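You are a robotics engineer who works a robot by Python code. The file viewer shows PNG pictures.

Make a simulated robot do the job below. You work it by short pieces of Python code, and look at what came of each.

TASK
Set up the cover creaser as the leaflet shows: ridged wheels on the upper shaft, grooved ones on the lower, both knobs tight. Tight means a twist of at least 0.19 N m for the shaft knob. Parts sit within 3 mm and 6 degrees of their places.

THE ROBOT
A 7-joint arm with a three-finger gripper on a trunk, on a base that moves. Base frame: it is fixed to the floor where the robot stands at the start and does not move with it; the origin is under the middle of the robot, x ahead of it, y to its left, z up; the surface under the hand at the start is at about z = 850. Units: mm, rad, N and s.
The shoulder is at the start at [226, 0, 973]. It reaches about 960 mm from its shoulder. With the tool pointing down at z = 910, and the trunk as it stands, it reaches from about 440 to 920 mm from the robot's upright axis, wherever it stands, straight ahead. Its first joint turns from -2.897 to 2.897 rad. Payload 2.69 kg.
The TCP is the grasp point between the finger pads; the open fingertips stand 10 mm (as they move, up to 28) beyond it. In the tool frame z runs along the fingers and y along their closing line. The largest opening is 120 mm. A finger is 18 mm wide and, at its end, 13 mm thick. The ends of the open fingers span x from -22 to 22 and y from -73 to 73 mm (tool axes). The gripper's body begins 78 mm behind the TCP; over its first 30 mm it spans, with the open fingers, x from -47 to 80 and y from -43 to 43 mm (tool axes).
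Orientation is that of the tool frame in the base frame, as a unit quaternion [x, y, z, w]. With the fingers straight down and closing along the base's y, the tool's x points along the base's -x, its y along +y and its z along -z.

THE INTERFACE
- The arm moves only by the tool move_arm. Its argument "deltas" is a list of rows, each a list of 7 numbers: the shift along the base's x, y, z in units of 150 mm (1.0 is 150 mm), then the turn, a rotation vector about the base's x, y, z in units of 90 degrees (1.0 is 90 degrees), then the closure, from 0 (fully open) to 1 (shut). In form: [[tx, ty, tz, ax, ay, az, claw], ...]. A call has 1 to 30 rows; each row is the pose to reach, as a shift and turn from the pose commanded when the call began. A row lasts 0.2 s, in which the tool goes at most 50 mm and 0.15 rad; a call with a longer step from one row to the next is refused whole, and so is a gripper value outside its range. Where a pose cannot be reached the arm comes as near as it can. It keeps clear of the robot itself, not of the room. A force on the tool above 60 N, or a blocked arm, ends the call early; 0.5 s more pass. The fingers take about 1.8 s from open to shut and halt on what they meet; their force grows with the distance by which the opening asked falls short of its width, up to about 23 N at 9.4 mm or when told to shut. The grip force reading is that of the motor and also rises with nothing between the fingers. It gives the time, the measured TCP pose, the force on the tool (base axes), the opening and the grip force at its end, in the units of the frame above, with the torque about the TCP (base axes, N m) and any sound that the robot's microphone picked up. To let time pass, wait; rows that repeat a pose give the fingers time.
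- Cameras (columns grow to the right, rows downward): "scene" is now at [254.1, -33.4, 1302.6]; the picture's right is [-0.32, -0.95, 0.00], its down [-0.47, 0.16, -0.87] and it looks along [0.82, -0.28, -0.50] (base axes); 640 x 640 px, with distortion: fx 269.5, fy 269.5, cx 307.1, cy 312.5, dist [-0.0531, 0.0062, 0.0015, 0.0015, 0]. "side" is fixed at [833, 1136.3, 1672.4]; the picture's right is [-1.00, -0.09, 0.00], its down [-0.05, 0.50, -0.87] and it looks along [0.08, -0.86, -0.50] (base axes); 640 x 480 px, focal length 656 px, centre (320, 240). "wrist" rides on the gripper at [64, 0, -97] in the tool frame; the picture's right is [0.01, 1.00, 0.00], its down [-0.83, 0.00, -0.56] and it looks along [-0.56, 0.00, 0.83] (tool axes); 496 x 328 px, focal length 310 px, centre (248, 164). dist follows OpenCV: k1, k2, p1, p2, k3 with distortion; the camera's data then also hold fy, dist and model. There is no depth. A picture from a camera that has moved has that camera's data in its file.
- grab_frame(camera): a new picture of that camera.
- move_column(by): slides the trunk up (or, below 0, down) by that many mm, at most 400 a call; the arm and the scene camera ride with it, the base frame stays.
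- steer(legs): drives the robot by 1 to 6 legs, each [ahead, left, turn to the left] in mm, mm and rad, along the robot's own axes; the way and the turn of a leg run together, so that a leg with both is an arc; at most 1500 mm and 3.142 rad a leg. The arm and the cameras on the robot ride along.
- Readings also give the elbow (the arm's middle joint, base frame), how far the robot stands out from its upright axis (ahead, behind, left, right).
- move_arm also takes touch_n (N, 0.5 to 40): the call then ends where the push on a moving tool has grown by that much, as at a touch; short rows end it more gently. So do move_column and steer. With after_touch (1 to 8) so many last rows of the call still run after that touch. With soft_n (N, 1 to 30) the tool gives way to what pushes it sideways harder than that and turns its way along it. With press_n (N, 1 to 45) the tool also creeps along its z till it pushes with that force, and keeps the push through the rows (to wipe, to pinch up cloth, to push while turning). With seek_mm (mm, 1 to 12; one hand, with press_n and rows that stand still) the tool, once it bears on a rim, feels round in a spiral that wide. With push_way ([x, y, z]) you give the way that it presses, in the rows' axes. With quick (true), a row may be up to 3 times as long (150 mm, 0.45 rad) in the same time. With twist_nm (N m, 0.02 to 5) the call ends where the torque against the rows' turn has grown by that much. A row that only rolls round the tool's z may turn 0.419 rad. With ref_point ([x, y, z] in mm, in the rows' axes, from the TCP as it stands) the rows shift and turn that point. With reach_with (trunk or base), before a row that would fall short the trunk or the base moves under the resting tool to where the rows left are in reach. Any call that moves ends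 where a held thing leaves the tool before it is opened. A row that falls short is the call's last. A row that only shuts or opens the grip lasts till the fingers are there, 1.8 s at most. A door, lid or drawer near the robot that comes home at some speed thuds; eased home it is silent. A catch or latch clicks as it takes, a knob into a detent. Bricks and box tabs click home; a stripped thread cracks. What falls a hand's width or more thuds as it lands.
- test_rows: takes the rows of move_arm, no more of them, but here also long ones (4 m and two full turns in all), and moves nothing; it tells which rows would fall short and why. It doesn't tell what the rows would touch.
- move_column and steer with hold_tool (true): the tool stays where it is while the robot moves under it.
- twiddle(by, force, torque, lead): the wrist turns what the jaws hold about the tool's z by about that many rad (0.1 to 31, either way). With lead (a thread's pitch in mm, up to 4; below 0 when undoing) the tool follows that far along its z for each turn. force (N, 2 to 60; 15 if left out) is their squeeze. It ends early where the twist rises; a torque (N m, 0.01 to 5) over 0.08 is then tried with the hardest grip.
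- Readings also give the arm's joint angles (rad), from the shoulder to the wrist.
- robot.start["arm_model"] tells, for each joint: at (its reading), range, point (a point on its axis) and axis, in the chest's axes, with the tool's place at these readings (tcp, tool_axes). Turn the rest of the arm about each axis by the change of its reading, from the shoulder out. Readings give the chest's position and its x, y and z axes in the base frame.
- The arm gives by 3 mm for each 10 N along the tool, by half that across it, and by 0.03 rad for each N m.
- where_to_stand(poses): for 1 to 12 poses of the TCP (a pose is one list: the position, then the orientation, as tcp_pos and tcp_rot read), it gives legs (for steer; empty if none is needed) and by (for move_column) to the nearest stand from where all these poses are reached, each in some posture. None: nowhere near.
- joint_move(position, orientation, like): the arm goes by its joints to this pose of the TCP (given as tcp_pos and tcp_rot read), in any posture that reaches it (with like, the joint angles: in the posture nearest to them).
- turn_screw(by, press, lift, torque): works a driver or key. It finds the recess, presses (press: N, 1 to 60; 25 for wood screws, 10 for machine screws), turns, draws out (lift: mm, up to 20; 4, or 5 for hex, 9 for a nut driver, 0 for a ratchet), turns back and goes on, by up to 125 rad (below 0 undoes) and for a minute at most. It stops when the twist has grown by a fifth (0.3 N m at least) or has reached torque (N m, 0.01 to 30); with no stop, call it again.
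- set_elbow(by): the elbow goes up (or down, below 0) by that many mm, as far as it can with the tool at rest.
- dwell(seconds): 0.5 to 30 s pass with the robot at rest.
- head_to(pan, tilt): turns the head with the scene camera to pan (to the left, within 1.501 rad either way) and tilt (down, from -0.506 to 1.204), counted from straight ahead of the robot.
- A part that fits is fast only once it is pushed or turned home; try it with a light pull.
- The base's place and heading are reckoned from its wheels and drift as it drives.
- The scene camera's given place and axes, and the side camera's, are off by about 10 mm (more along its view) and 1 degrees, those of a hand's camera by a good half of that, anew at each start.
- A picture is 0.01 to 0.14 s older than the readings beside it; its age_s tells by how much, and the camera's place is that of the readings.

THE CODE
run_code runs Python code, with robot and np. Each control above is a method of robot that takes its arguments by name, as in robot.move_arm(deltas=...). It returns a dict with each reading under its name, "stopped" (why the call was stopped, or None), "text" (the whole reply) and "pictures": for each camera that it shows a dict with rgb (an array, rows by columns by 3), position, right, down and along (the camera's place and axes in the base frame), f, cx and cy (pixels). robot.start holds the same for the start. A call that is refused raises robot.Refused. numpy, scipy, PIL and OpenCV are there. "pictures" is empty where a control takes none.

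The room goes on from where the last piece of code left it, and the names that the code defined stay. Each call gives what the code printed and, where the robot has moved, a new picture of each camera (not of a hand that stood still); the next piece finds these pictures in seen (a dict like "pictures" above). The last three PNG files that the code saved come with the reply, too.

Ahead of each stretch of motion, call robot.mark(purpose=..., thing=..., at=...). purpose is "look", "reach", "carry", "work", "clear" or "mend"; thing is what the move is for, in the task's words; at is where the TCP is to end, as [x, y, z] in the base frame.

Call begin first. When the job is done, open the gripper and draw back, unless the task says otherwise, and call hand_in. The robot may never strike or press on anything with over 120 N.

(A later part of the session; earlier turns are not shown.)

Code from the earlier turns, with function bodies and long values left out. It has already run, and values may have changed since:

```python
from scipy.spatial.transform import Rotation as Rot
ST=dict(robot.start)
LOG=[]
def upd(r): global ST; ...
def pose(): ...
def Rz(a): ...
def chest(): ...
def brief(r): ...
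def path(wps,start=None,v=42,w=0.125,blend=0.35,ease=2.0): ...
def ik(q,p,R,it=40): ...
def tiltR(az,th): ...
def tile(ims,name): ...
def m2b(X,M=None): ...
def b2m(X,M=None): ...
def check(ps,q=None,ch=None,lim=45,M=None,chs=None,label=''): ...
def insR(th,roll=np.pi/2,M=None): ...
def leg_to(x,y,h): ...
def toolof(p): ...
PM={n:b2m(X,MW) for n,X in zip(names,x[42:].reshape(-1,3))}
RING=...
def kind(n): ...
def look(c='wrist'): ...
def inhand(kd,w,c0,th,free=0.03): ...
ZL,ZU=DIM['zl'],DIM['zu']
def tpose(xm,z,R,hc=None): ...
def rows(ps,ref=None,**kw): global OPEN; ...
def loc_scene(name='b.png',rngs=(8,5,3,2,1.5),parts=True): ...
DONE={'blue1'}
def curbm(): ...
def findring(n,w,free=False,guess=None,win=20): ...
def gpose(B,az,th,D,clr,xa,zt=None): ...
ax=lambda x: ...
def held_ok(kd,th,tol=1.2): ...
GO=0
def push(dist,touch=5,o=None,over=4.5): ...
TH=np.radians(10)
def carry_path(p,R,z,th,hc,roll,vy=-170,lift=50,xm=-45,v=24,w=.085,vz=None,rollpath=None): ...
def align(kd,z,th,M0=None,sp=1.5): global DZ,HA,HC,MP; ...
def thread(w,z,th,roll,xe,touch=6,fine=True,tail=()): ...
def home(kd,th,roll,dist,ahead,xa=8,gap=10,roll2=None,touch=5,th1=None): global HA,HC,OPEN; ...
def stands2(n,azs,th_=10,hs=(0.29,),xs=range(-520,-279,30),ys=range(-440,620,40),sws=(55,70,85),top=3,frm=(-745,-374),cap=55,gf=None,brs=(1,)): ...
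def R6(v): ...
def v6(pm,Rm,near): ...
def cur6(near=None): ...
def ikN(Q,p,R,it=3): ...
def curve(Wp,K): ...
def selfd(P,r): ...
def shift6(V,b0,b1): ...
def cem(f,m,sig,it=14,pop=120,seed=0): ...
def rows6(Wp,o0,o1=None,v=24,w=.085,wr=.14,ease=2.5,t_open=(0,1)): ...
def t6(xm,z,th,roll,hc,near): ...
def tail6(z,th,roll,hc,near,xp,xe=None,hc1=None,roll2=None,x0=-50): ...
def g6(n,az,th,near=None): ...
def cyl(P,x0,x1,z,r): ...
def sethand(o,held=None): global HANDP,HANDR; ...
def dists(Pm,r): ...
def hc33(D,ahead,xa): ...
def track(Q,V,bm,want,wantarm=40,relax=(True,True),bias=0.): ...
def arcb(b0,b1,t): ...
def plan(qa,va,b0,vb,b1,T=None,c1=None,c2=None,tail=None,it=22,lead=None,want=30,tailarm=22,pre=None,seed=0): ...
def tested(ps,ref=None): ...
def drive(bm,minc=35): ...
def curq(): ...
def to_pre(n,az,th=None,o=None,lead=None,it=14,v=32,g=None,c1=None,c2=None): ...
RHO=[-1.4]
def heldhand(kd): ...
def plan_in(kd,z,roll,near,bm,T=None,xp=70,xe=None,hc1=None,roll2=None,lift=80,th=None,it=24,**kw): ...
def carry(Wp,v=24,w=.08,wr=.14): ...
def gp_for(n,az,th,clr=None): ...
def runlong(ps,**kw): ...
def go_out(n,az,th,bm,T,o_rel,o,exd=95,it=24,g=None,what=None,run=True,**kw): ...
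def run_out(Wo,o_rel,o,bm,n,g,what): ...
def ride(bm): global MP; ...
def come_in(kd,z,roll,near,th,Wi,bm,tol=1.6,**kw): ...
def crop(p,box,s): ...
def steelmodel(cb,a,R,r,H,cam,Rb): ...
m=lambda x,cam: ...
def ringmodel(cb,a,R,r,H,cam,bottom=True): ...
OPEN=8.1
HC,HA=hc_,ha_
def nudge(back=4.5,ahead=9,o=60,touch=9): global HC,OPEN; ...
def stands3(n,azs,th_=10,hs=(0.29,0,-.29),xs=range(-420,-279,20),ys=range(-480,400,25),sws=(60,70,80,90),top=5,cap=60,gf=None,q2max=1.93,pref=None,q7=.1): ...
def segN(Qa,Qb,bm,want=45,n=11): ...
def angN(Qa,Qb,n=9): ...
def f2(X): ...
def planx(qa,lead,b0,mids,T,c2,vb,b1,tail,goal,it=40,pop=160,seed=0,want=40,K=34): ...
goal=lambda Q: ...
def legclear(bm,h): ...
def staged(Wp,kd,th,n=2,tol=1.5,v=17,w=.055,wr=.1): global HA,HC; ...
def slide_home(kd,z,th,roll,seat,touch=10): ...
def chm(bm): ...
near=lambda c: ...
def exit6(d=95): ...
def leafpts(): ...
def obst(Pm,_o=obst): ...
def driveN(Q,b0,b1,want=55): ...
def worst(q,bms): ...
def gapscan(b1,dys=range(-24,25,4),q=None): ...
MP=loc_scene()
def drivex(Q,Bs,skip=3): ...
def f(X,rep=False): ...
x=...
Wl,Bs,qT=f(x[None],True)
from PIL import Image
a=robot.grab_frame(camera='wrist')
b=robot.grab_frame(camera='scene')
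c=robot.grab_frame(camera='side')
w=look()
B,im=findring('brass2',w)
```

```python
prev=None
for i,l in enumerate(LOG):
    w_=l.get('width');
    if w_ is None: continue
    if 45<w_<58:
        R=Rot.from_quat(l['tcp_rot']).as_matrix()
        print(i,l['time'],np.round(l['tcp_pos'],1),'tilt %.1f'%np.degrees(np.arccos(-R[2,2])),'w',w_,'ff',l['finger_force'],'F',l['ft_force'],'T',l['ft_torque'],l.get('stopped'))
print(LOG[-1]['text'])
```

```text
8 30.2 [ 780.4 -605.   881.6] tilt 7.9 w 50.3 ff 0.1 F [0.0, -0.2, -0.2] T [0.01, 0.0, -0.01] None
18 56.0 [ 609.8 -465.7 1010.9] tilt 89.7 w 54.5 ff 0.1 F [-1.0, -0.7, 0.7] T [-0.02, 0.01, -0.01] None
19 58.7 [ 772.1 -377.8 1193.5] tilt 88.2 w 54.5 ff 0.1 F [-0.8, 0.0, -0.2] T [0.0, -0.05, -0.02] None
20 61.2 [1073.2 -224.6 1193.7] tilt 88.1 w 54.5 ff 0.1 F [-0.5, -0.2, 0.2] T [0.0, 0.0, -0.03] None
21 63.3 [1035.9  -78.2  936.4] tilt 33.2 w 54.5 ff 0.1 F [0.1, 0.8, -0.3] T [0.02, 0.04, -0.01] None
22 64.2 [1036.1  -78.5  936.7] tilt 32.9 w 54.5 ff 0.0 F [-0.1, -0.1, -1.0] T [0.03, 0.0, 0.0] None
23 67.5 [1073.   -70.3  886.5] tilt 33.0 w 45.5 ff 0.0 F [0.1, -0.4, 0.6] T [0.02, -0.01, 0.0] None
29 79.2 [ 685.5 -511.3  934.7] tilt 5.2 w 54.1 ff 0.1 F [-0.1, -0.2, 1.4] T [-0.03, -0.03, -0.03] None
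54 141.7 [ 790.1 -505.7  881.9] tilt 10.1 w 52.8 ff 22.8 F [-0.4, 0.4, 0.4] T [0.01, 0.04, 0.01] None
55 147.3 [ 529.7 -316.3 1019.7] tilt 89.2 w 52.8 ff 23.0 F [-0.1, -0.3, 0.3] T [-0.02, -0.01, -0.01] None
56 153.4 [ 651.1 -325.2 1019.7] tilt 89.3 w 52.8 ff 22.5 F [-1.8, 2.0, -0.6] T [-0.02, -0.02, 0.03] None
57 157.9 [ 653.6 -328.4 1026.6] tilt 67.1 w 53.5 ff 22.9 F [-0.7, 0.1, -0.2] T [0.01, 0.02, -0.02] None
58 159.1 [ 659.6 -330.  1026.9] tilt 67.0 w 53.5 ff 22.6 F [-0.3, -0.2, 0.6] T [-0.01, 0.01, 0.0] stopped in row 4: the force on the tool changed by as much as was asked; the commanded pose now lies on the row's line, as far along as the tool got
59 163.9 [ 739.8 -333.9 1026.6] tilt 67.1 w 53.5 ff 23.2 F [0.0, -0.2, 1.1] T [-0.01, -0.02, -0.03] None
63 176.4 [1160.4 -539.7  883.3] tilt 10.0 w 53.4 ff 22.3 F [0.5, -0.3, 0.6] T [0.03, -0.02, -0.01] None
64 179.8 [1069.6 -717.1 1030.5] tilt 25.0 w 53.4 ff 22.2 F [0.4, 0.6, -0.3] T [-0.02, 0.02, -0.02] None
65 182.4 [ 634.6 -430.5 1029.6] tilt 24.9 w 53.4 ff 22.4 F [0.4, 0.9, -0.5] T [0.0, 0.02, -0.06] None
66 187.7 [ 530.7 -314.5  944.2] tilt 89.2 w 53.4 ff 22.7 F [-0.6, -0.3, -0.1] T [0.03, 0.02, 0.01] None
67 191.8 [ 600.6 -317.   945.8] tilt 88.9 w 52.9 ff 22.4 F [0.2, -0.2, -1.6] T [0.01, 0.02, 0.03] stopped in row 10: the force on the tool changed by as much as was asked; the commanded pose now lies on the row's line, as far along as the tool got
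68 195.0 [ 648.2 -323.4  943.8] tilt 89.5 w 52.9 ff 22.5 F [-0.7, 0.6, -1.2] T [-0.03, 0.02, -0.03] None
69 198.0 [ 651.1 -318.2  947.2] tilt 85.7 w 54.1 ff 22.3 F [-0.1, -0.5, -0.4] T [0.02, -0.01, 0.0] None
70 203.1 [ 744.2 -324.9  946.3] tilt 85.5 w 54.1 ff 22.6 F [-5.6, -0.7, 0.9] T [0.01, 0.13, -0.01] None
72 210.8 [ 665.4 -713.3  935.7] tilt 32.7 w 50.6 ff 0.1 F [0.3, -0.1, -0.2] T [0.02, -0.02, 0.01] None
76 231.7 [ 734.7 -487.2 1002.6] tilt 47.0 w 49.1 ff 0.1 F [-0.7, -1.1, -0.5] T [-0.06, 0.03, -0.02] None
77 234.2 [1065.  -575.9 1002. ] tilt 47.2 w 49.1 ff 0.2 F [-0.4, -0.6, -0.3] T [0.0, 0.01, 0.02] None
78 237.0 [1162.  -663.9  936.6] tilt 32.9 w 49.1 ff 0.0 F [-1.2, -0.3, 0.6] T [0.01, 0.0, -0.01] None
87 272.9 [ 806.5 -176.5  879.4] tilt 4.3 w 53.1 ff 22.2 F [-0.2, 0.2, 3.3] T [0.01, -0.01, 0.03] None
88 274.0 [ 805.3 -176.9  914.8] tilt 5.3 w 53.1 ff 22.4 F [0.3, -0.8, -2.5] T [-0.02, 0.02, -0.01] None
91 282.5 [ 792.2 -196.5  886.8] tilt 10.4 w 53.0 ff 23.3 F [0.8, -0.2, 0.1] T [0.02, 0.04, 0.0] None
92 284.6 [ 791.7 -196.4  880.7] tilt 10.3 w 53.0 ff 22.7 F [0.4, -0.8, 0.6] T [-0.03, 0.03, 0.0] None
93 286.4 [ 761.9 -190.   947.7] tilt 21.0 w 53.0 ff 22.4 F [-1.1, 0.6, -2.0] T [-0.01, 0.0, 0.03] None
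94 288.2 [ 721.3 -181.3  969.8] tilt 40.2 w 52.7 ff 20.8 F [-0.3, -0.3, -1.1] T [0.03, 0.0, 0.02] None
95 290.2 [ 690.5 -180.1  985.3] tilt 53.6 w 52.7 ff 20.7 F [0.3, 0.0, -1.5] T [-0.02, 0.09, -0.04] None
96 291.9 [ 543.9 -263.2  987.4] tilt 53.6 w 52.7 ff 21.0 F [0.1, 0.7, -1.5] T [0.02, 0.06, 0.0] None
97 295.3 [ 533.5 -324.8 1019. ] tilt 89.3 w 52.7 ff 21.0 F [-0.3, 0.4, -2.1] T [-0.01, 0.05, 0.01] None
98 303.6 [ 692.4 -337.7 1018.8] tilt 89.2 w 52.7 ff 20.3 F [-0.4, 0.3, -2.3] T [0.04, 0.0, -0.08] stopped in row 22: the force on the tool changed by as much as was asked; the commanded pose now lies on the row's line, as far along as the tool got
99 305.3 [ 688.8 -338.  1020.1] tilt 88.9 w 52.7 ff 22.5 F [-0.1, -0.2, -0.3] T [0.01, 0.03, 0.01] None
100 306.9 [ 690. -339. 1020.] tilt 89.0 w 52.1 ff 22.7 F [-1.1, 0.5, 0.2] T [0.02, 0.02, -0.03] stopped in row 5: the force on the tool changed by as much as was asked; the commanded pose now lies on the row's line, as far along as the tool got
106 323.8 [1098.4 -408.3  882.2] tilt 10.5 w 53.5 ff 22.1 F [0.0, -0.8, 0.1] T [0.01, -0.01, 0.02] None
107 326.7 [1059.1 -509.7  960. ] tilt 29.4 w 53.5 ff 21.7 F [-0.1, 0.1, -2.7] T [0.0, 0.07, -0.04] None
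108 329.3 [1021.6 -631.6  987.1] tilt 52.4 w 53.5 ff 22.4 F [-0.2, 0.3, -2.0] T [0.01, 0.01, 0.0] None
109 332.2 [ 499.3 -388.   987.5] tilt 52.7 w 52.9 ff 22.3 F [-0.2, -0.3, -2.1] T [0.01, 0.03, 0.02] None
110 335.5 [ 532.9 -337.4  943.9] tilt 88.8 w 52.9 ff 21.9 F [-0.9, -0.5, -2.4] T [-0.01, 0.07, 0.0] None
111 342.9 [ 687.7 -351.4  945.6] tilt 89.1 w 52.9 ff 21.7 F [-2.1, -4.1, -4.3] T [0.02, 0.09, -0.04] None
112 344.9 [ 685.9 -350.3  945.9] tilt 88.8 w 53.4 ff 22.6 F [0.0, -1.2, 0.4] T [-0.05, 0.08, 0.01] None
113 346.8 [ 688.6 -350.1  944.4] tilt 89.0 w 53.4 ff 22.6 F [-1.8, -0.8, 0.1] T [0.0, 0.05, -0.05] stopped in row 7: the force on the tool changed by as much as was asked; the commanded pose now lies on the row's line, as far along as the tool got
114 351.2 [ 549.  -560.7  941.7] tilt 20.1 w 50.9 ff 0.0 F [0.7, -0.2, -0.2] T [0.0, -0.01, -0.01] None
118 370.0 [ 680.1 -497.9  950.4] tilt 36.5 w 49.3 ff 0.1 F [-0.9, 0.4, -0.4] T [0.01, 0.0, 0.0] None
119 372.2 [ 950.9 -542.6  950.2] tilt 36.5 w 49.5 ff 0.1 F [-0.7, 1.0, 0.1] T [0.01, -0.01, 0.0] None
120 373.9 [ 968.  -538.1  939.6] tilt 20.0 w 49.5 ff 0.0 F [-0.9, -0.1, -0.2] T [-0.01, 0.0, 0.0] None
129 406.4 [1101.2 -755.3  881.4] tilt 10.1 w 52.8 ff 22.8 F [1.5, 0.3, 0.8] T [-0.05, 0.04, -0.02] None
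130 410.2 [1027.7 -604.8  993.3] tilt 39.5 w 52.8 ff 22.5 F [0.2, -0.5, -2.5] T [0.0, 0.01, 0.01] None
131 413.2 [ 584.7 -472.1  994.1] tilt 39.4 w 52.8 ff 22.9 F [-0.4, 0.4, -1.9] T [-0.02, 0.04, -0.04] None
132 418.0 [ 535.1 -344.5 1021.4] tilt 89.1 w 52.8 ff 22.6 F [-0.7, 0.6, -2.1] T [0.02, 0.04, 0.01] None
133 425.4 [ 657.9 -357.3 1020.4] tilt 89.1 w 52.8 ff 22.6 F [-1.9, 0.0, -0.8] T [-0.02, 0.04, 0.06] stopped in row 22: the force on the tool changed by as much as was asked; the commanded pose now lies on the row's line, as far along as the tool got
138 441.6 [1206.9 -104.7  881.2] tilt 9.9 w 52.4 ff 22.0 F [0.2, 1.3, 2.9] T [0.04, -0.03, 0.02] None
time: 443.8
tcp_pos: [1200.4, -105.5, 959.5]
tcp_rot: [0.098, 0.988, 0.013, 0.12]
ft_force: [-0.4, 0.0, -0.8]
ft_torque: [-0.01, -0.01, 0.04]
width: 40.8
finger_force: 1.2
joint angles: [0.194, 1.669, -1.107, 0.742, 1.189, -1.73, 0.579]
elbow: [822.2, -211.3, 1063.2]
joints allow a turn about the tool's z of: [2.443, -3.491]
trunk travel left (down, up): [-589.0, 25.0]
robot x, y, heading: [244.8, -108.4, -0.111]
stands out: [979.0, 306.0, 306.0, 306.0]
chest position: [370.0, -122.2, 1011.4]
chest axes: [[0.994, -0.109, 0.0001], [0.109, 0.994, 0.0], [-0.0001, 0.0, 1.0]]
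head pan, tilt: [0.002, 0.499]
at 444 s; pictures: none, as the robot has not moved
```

```python
PM['brass2']=np.r_[b2m(B)[:2],863.]
p0,R0=pose();h=-R0[:,0];azb=np.arctan2(h[1],h[0]);print(np.degrees(azb-MP[2]), Rot.from_quat(LOG[138]['tcp_rot']).as_matrix().round(3), LOG[138]['joint angles'],LOG[138]['elbow'])
Rg=Rot.from_quat(LOG[138]['tcp_rot']).as_matrix();azb=np.arctan2(-Rg[1,0],-Rg[0,0]);print(np.degrees(azb-MP[2]))
D=2*RING['brass'][0]
gp,gR=gpose(B,azb,TH,D,1.5,1.0,850.6);print(gp)
ps=path([(gp+[0,0,20],gR,D+14)],start=(p0,R0,0),v=18);print(len(ps));tested(ps);q=check(ps)
print(worst(q,[curbm()]))
```

```text
-5.466594636790052 [[-0.98  0.11  0.17]
 [ 0.11  0.99 -0.02]
 [-0.17  0.   -0.98]] [0.14, 1.599, -1.185, 0.632, 1.196, -1.662, 0.443] [827.1, -189.5, 1033.3]
-0.011925261529938466
[1197.65 -110.19  882.62]
8
 n 8 err 0.0 q [ 0.18  1.6  -1.15  0.72  1.18 -1.72  0.48] margin [2.68 0.5  1.42 0.68 1.67 0.28 2.43] maxstep 0.02 elbow [ 823. -206. 1038.] {('housing', 'upper'): (33, 1), ('leaflet', 'upper'): (29, 7)}
{'table': (5, 49, -388), 'housing': (34, 8, -388), 'leaflet': (31, 5, -388), 'wall': (58, 37, -388)}
at 444 s; pictures: scene, wrist, side
```

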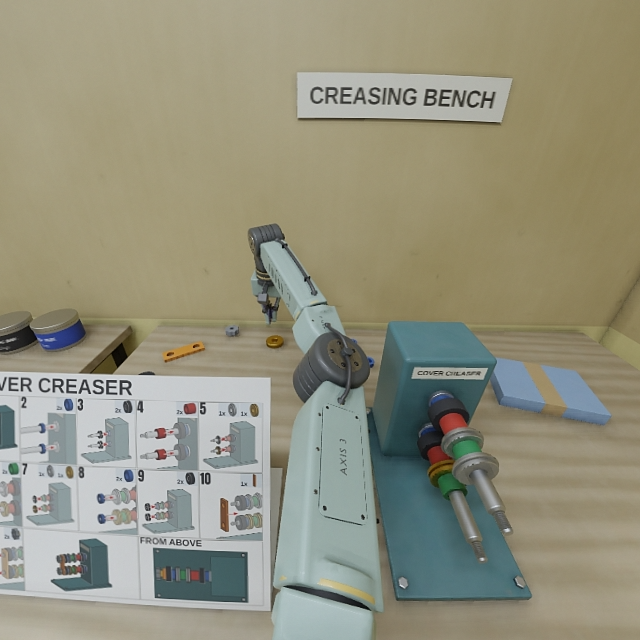

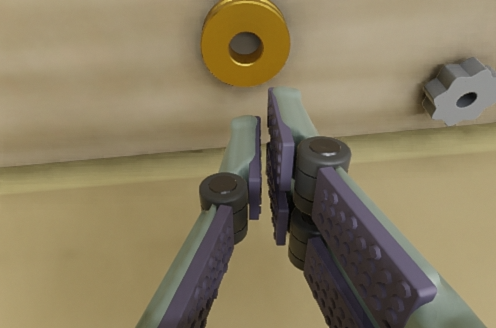

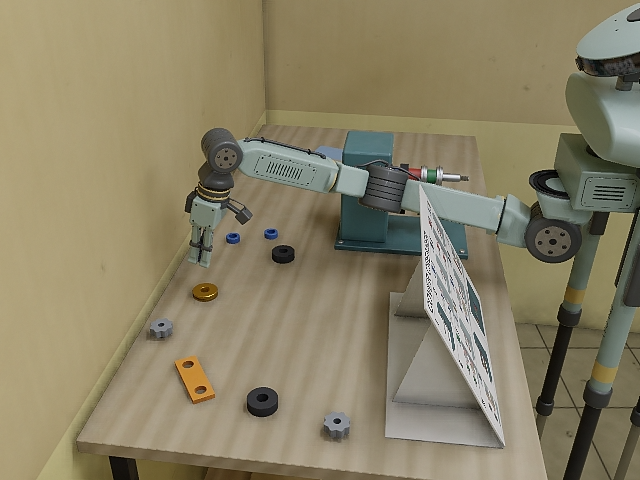

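```python
WK=w;MPK=MP.copy()
robot.mark(purpose='mend',thing='grooved wheel',at=[float(v) for v in gp])
ref=toolof(w)
r=rows(ps,ref);w=look();B2,im=findring('brass2',w,guess=B,win=4);tile([im],'c.png');print(b2m(B2),toolof(w)[0],ps[-1][0])
print(worst(curq(),[curbm()]))
```

```text
stop: None | t 446.3 tcp [1196.4, -107.9, 904.1] F [-0.3, 0.1, -0.2] T [-0.02, 0.03, -0.02] w 67.4 ff 0.1
   q [0.19, 1.63, -1.197, 0.726, 1.234, -1.71, 0.489] elbow [821.1, -208.3, 1042.0] base [244.8, -108.4, -0.111] chest z 1005.6
    ["joints allow a turn about the tool's z of: [2.618, -3.491]"]
  fit n 80 med|r| 0.19 inl 0.96
brass2 at [1201.05 -109.68   26.9    10.09   11.69  848.81] shift [-0.31  0.91]
[562.92 314.75 848.81] [1196.51 -108.71  902.28] [1197.65 -110.19  902.62]
{'table': (5, 49, -388), 'housing': (31, 8, -388), 'leaflet': (33, 5, -388), 'wall': (60, 37, -388)}
at 446 s; pictures: scene, wrist, side, c.png
```

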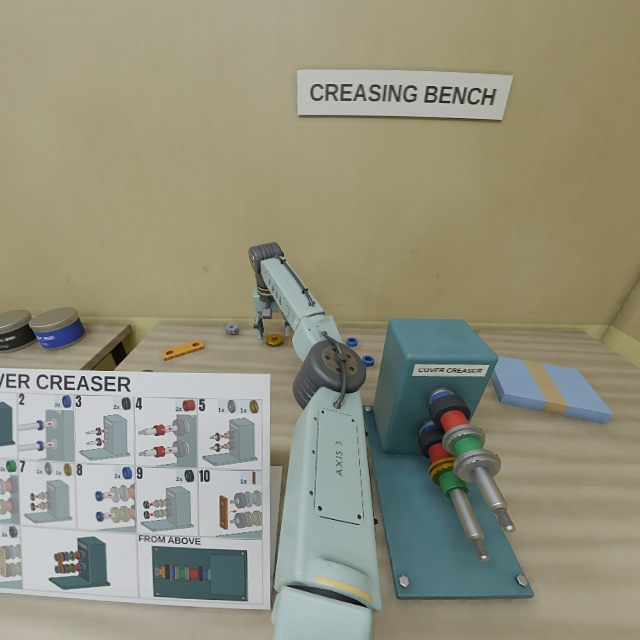

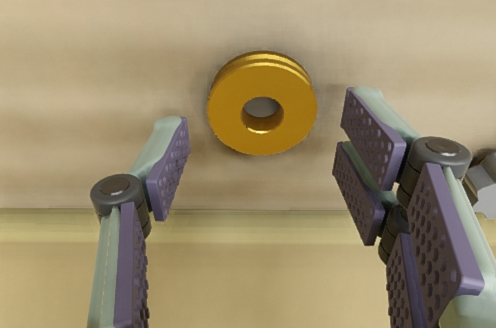

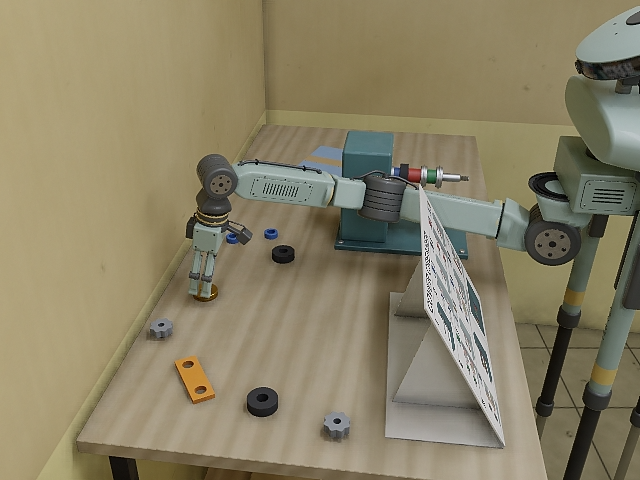

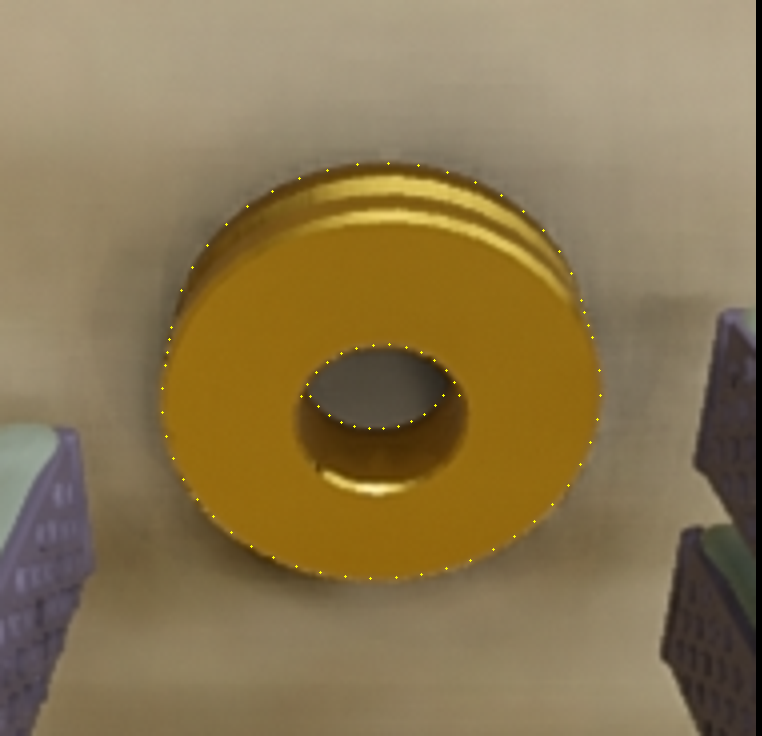

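```python
def take2(n,B,w,az,th,clr=1.4,xa=1.,extra=14,short=None):
    global HC,HA,OPEN,GO
    kd=kind(n);D=2*RING[kd][0];gp,gR=gpose(B,az,th,D,clr,xa,B[2]);ref=toolof(w);GO=0 if short is None else D-short;c0=gR.T@(B-gp)
    wps=[(gp+[0,0,14],gR,D+extra),(gp+[0,0,.5],gR,D+extra)] if ref[0][2]-gp[2]>28 else [(gp+[0,0,.5],gR,D+extra)]
    r=rows(path(wps,start=(*ref,OPEN),v=18),ref);w=look();B3,im=findring(n,w,guess=B,win=3);ref=toolof(w);print('ring in tool',ref[1].T@(B3-ref[0]),'want',c0)
    gp=B3-gR@c0;print('corr',gp-ref[0]);assert np.linalg.norm(gp-ref[0])<3.5
    r=rows([(gp,gR,D+extra-6),(gp,gR,GO)],ref)
    w=look();HC,HA,im=inhand(kd,w,c0,th,free=.01);DONE.add(n);return w,im
w,im=take2('brass2',B2,w,azb,TH,1.4,1.);tile([im],'c.png')
```

```text
stop: None | t 447.4 tcp [1197.6, -109.5, 880.1] F [-0.5, 0.1, 0.0] T [-0.02, 0.02, 0.0] w 67.4 ff 0.1
   q [0.206, 1.593, -1.196, 0.752, 1.222, -1.686, 0.499] elbow [822.3, -211.7, 1027.5] base [244.8, -108.4, -0.111] chest z 1005.5
    ["joints allow a turn about the tool's z of: [2.618, -3.491]"]
  fit n 79 med|r| 0.16 inl 0.96
brass2 at [1200.38 -110.19   26.92   10.2    12.16  849.86] shift [-0.66 -0.51]
ring in tool [ 2.44  0.63 32.24] want [ 1.88  0.   32.09]
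corr [-0.47  0.74 -0.25]
stop: None | t 448.5 tcp [1196.5, -109.3, 881.1] F [-0.8, 0.8, 1.1] T [-0.01, 0.0, -0.03] w 53.6 ff 22.3
   q [0.208, 1.592, -1.194, 0.759, 1.222, -1.688, 0.504] elbow [823.1, -213.6, 1026.1] base [244.8, -108.4, -0.111] chest z 1005.5
    ["joints allow a turn about the tool's z of: [2.618, -3.491]"]
  fit n 68 med|r| 0.12 inl 0.97
in hand [ 2.144 -0.258 31.224] d [ 0.268 -0.258 -0.862] tilt [0.448 0.554]
at 449 s; pictures: scene, wrist, side, c.png
```

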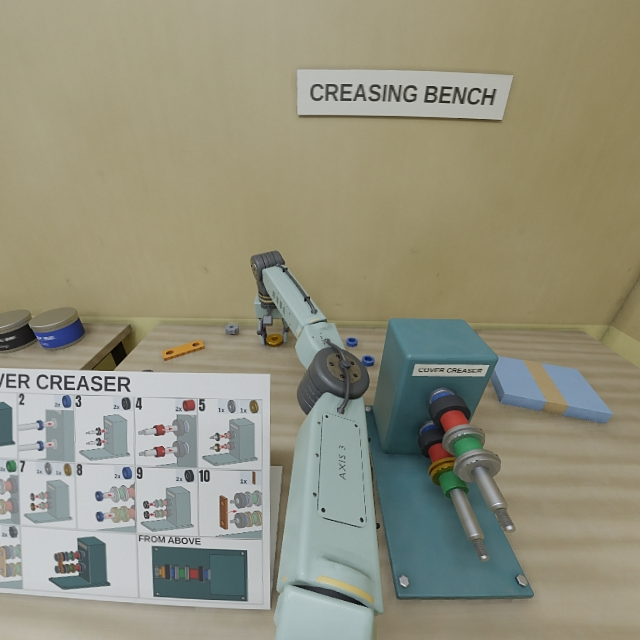

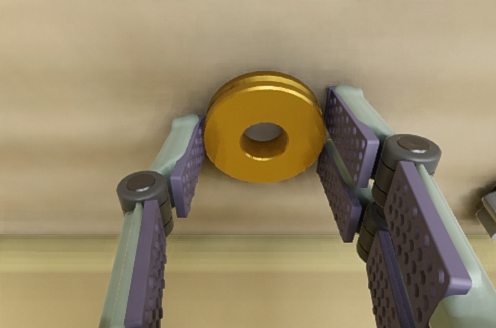

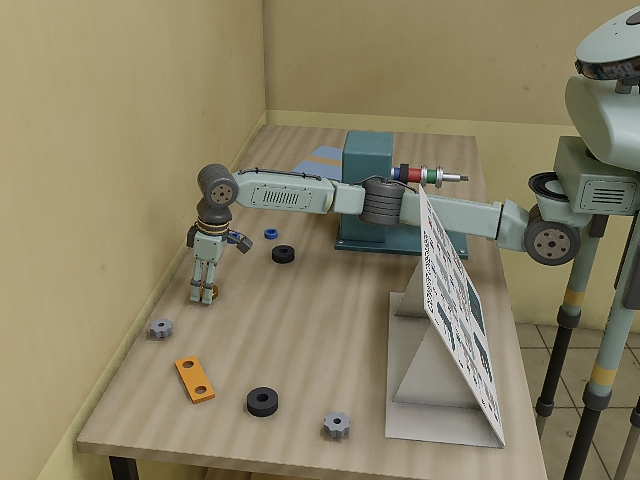

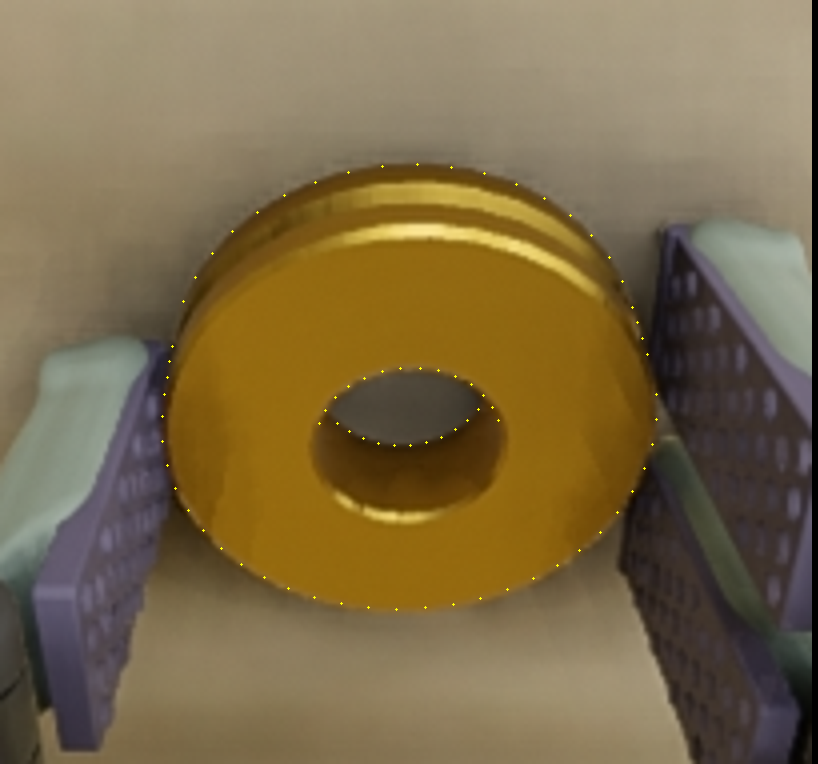

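```python
p0,R0=toolof(w)
robot.mark(purpose='carry',thing='grooved wheel to the lower shaft',at=[float(v) for v in tpose(-50,ZL,insR(TH,np.radians(85)))])
va=cur6(RHO[0]);print(va)
Rn=tiltR(azb,np.radians(12))
ps=path([(p0+[-2,1,26],Rn,0)],start=(p0,R0,0),v=10,ease=2);print(len(ps));tested(ps,(p0,R0));r=rows(ps,(p0,R0))
ok,im=held_ok('brass',TH);print(ok);tile([im],'c.png');print(worst(curq(),[curbm()]))
```

```text
[558.361 314.632 881.1     0.003  -0.174   0.002]
5
stop: None | t 449.8 tcp [1194.7, -107.5, 908.1] F [0.0, -0.5, -1.9] T [0.08, -0.01, 0.02] w 53.6 ff 23.1
   q [0.232, 1.613, -1.173, 0.82, 1.213, -1.703, 0.527] elbow [817.9, -223.1, 1033.8] base [244.9, -108.4, -0.111] chest z 1005.5
    ["joints allow a turn about the tool's z of: [2.443, -3.491]"]
  fit n 68 med|r| 0.19 inl 0.94
in hand [ 1.849 -0.097 31.712] d [-0.295  0.16   0.488] tilt [-0.177  0.329]
held: edge points 62
True
{'table': (11, 49, -388), 'housing': (18, 8, -388), 'leaflet': (42, 5, -388), 'wall': (62, 49, -388)}
at 450 s; pictures: scene, wrist, side, c.png
```

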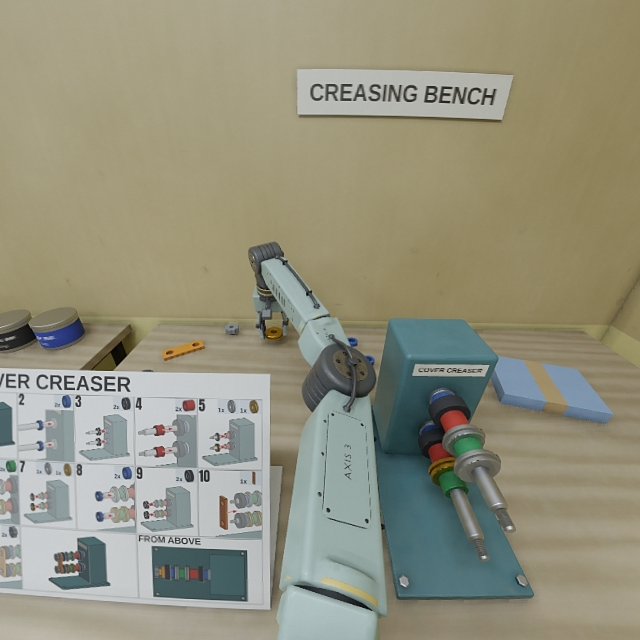

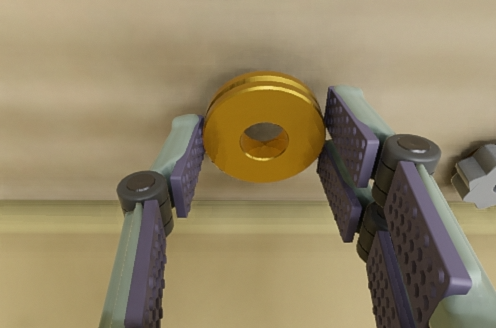

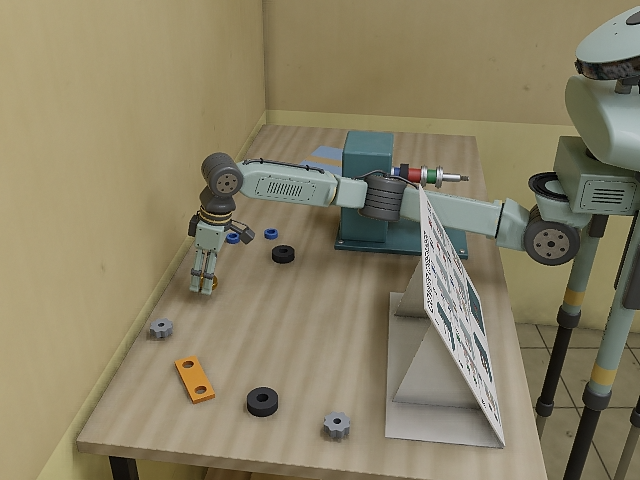

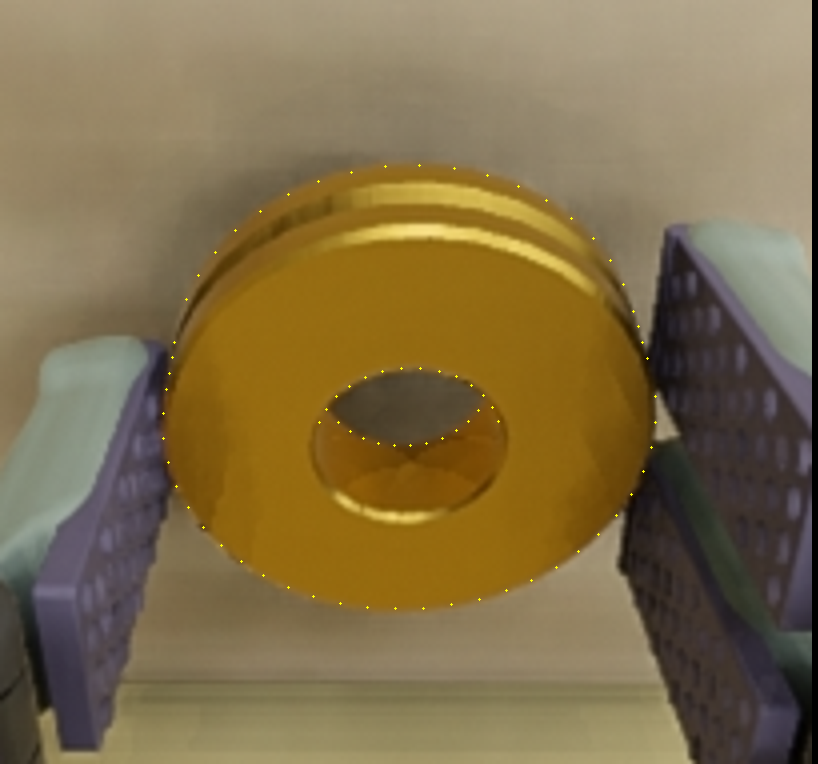

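```python
print(Bs if np.size(Bs)<30 else Bs.shape)
heldhand('brass')
w=look();p0,R0=toolof(w);b0=curbm();print(b0)
def ikq(p,R,q=None):
    ch=chest();q,e=ik(curq() if q is None else q,ch[1].T@(p-ch[0]),ch[1].T@R);return q,e
def bestlegs(q,b0,ends,vias):
    C=np.array([[b0,v,e] for v in vias for e in ends],float);a,h=drivex(np.repeat(q[None],len(C),0),C);s=np.minimum(a,h-5);j=s.argmax();return C[j],a[j],h[j]
vias=[(x,y,0) for x in(-520,-583,-650) for y in range(110,200,10)];ends=[(-860,y,0) for y in range(-25,46,10)]
for dx,dy,dz,t in[(0,0,0,12),(4,0,20,12),(4,0,35,12),(2,0,45,12),(0,0,45,10),(6,0,45,14),(10,0,45,16),(0,0,60,12)]:
    p=p0+Rz(MP[2])@[dx,dy,dz];R=tiltR(azb,np.radians(t));q,e=ikq(p,R);C,a,h=bestlegs(q,b0,ends,vias)
    print(dx,dy,dz,t,q.round(2),'e %.1f'%e,worst(q,[b0]),C[1:,:2].round().tolist(),'%.0f %.0f'%(a,h))
```

```text
[[-387.757  212.628   -0.003]
 [-583.392  150.654   -0.004]
 [-860.       5.504    0.01 ]]
[-387.757  212.628   -0.003]
0 0 0 12 [ 0.23  1.61 -1.18  0.82  1.21 -1.7   0.53] e 0.0 {'table': (9, 49, -388), 'housing': (20, 8, -388), 'leaflet': (41, 5, -388), 'wall': (63, 49, -388)} [[-520.0, 160.0], [-860.0, 35.0]] 4 7
4 0 20 12 [ 0.19  1.65 -1.17  0.74  1.22 -1.72  0.49] e 0.0 {'table': (29, 49, -388), 'housing': (30, 8, -388), 'leaflet': (34, 5, -388), 'wall': (59, 49, -388)} [[-520.0, 170.0], [-860.0, 35.0]] 24 27
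4 0 35 12 [ 0.18  1.68 -1.16  0.7   1.22 -1.73  0.48] e 0.0 {'table': (44, 49, -388), 'housing': (36, 8, -388), 'leaflet': (32, 5, -388), 'wall': (59, 49, -388)} [[-583.0, 150.0], [-860.0, 25.0]] 32 40
2 0 45 12 [ 0.17  1.69 -1.16  0.7   1.23 -1.74  0.48] e 0.1 {'table': (54, 49, -388), 'housing': (37, 8, -388), 'leaflet': (32, 5, -388), 'wall': (61, 49, -388)} [[-583.0, 150.0], [-860.0, 5.0]] 32 40
0 0 45 10 [ 0.14  1.71 -1.16  0.62  1.24 -1.76  0.44] e 0.0 {'table': (54, 49, -388), 'housing': (48, 8, -388), 'leaflet': (25, 5, -388), 'wall': (62, 37, -388)} [[-520.0, 140.0], [-860.0, 25.0]] 25 44
6 0 45 14 [ 0.19  1.68 -1.16  0.74  1.21 -1.72  0.5 ] e 0.0 {'table': (54, 49, -388), 'housing': (30, 8, -388), 'leaflet': (36, 5, -388), 'wall': (56, 49, -388)} [[-520.0, 180.0], [-860.0, 25.0]] 30 38
10 0 45 16 [ 0.21  1.68 -1.16  0.79  1.2  -1.69  0.51] e 0.0 {'table': (54, 49, -388), 'housing': (24, 8, -388), 'leaflet': (39, 5, -388), 'wall': (51, 49, -388)} [[-520.0, 180.0], [-860.0, 25.0]] 24 37
0 0 60 12 [ 0.16  1.72 -1.15  0.67  1.23 -1.76  0.47] e 0.0 {'table': (69, 49, -388), 'housing': (40, 8, -388), 'leaflet': (31, 5, -388), 'wall': (63, 49, -388)} [[-520.0, 160.0], [-860.0, 15.0]] 31 42
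at 450 s; pictures: none, as the robot has not moved
```

```python
def drive_legs(C):
    global MP
    x,y,h=ST['robot x, y, heading'];legs=[];cur=np.array([x,y,h])
    for b in C[1:]:
        bb=m2b([b[0],b[1],0]);A=np.array([bb[0],bb[1],b[2]+MP[2]]);th=A[2]-cur[2];c=complex(*(A[:2]-cur[:2]))*np.exp(-1j*cur[2])
        if abs(th)>1e-6: c=c*(1j*th)/(np.exp(1j*th)-1)
        legs.append([float(c.real),float(c.imag),float(th)]);cur=A
    print('legs',np.round(legs,3).tolist());RHO[0]-=C[-1][2]-curbm()[2]
    r=upd(robot.steer(legs=legs));brief(r);assert not r['stopped'];return r
ps=path([(p0+Rz(MP[2])@[3,0,42],tiltR(azb,np.radians(12)),0)],start=(p0,R0,0),v=12,ease=2);tested(ps,(p0,R0));r=rows(ps,(p0,R0))
ok,im=held_ok('brass',TH);print(ok);tile([im],'c.png');b0=curbm();print(worst(curq(),[b0]))
C,a,h=bestlegs(curq(),b0,ends,vias);print(C,a,h)
```

```text
stop: stopped in row 6: the held thing left the tool; the commanded pose is now the measured one | t 451.5 tcp [1197.3, -106.1, 945.2] F [0.0, -0.8, -0.2] T [0.0, 0.02, 0.01] w 4.5 ff 1.5
   q [0.183, 1.676, -1.147, 0.717, 1.211, -1.738, 0.478] elbow [820.4, -202.8, 1059.1] base [244.9, -108.4, -0.111] chest z 1005.5
    ["joints allow a turn about the tool's z of: [2.618, -3.491]", 'stopped in row 6: the held thing left the tool; the commanded pose is now the measured one']
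  fit n 1 med|r| 0.05 inl 1.00
in hand [ 0.807 -2.31  31.076] d [-1.337 -2.052 -0.148] tilt [ 0.054 -0.03 ]
held: edge points 1
False
{'table': (47, 49, -388), 'housing': (34, 8, -388), 'leaflet': (33, 5, -388), 'wall': (60, 49, -388)}
[[-387.757  212.628   -0.003]
 [-583.     160.       0.   ]
 [-860.      15.       0.   ]] 31.663773168422992 38.14472026309561
at 451 s; pictures: scene, wrist, side, c.png
```

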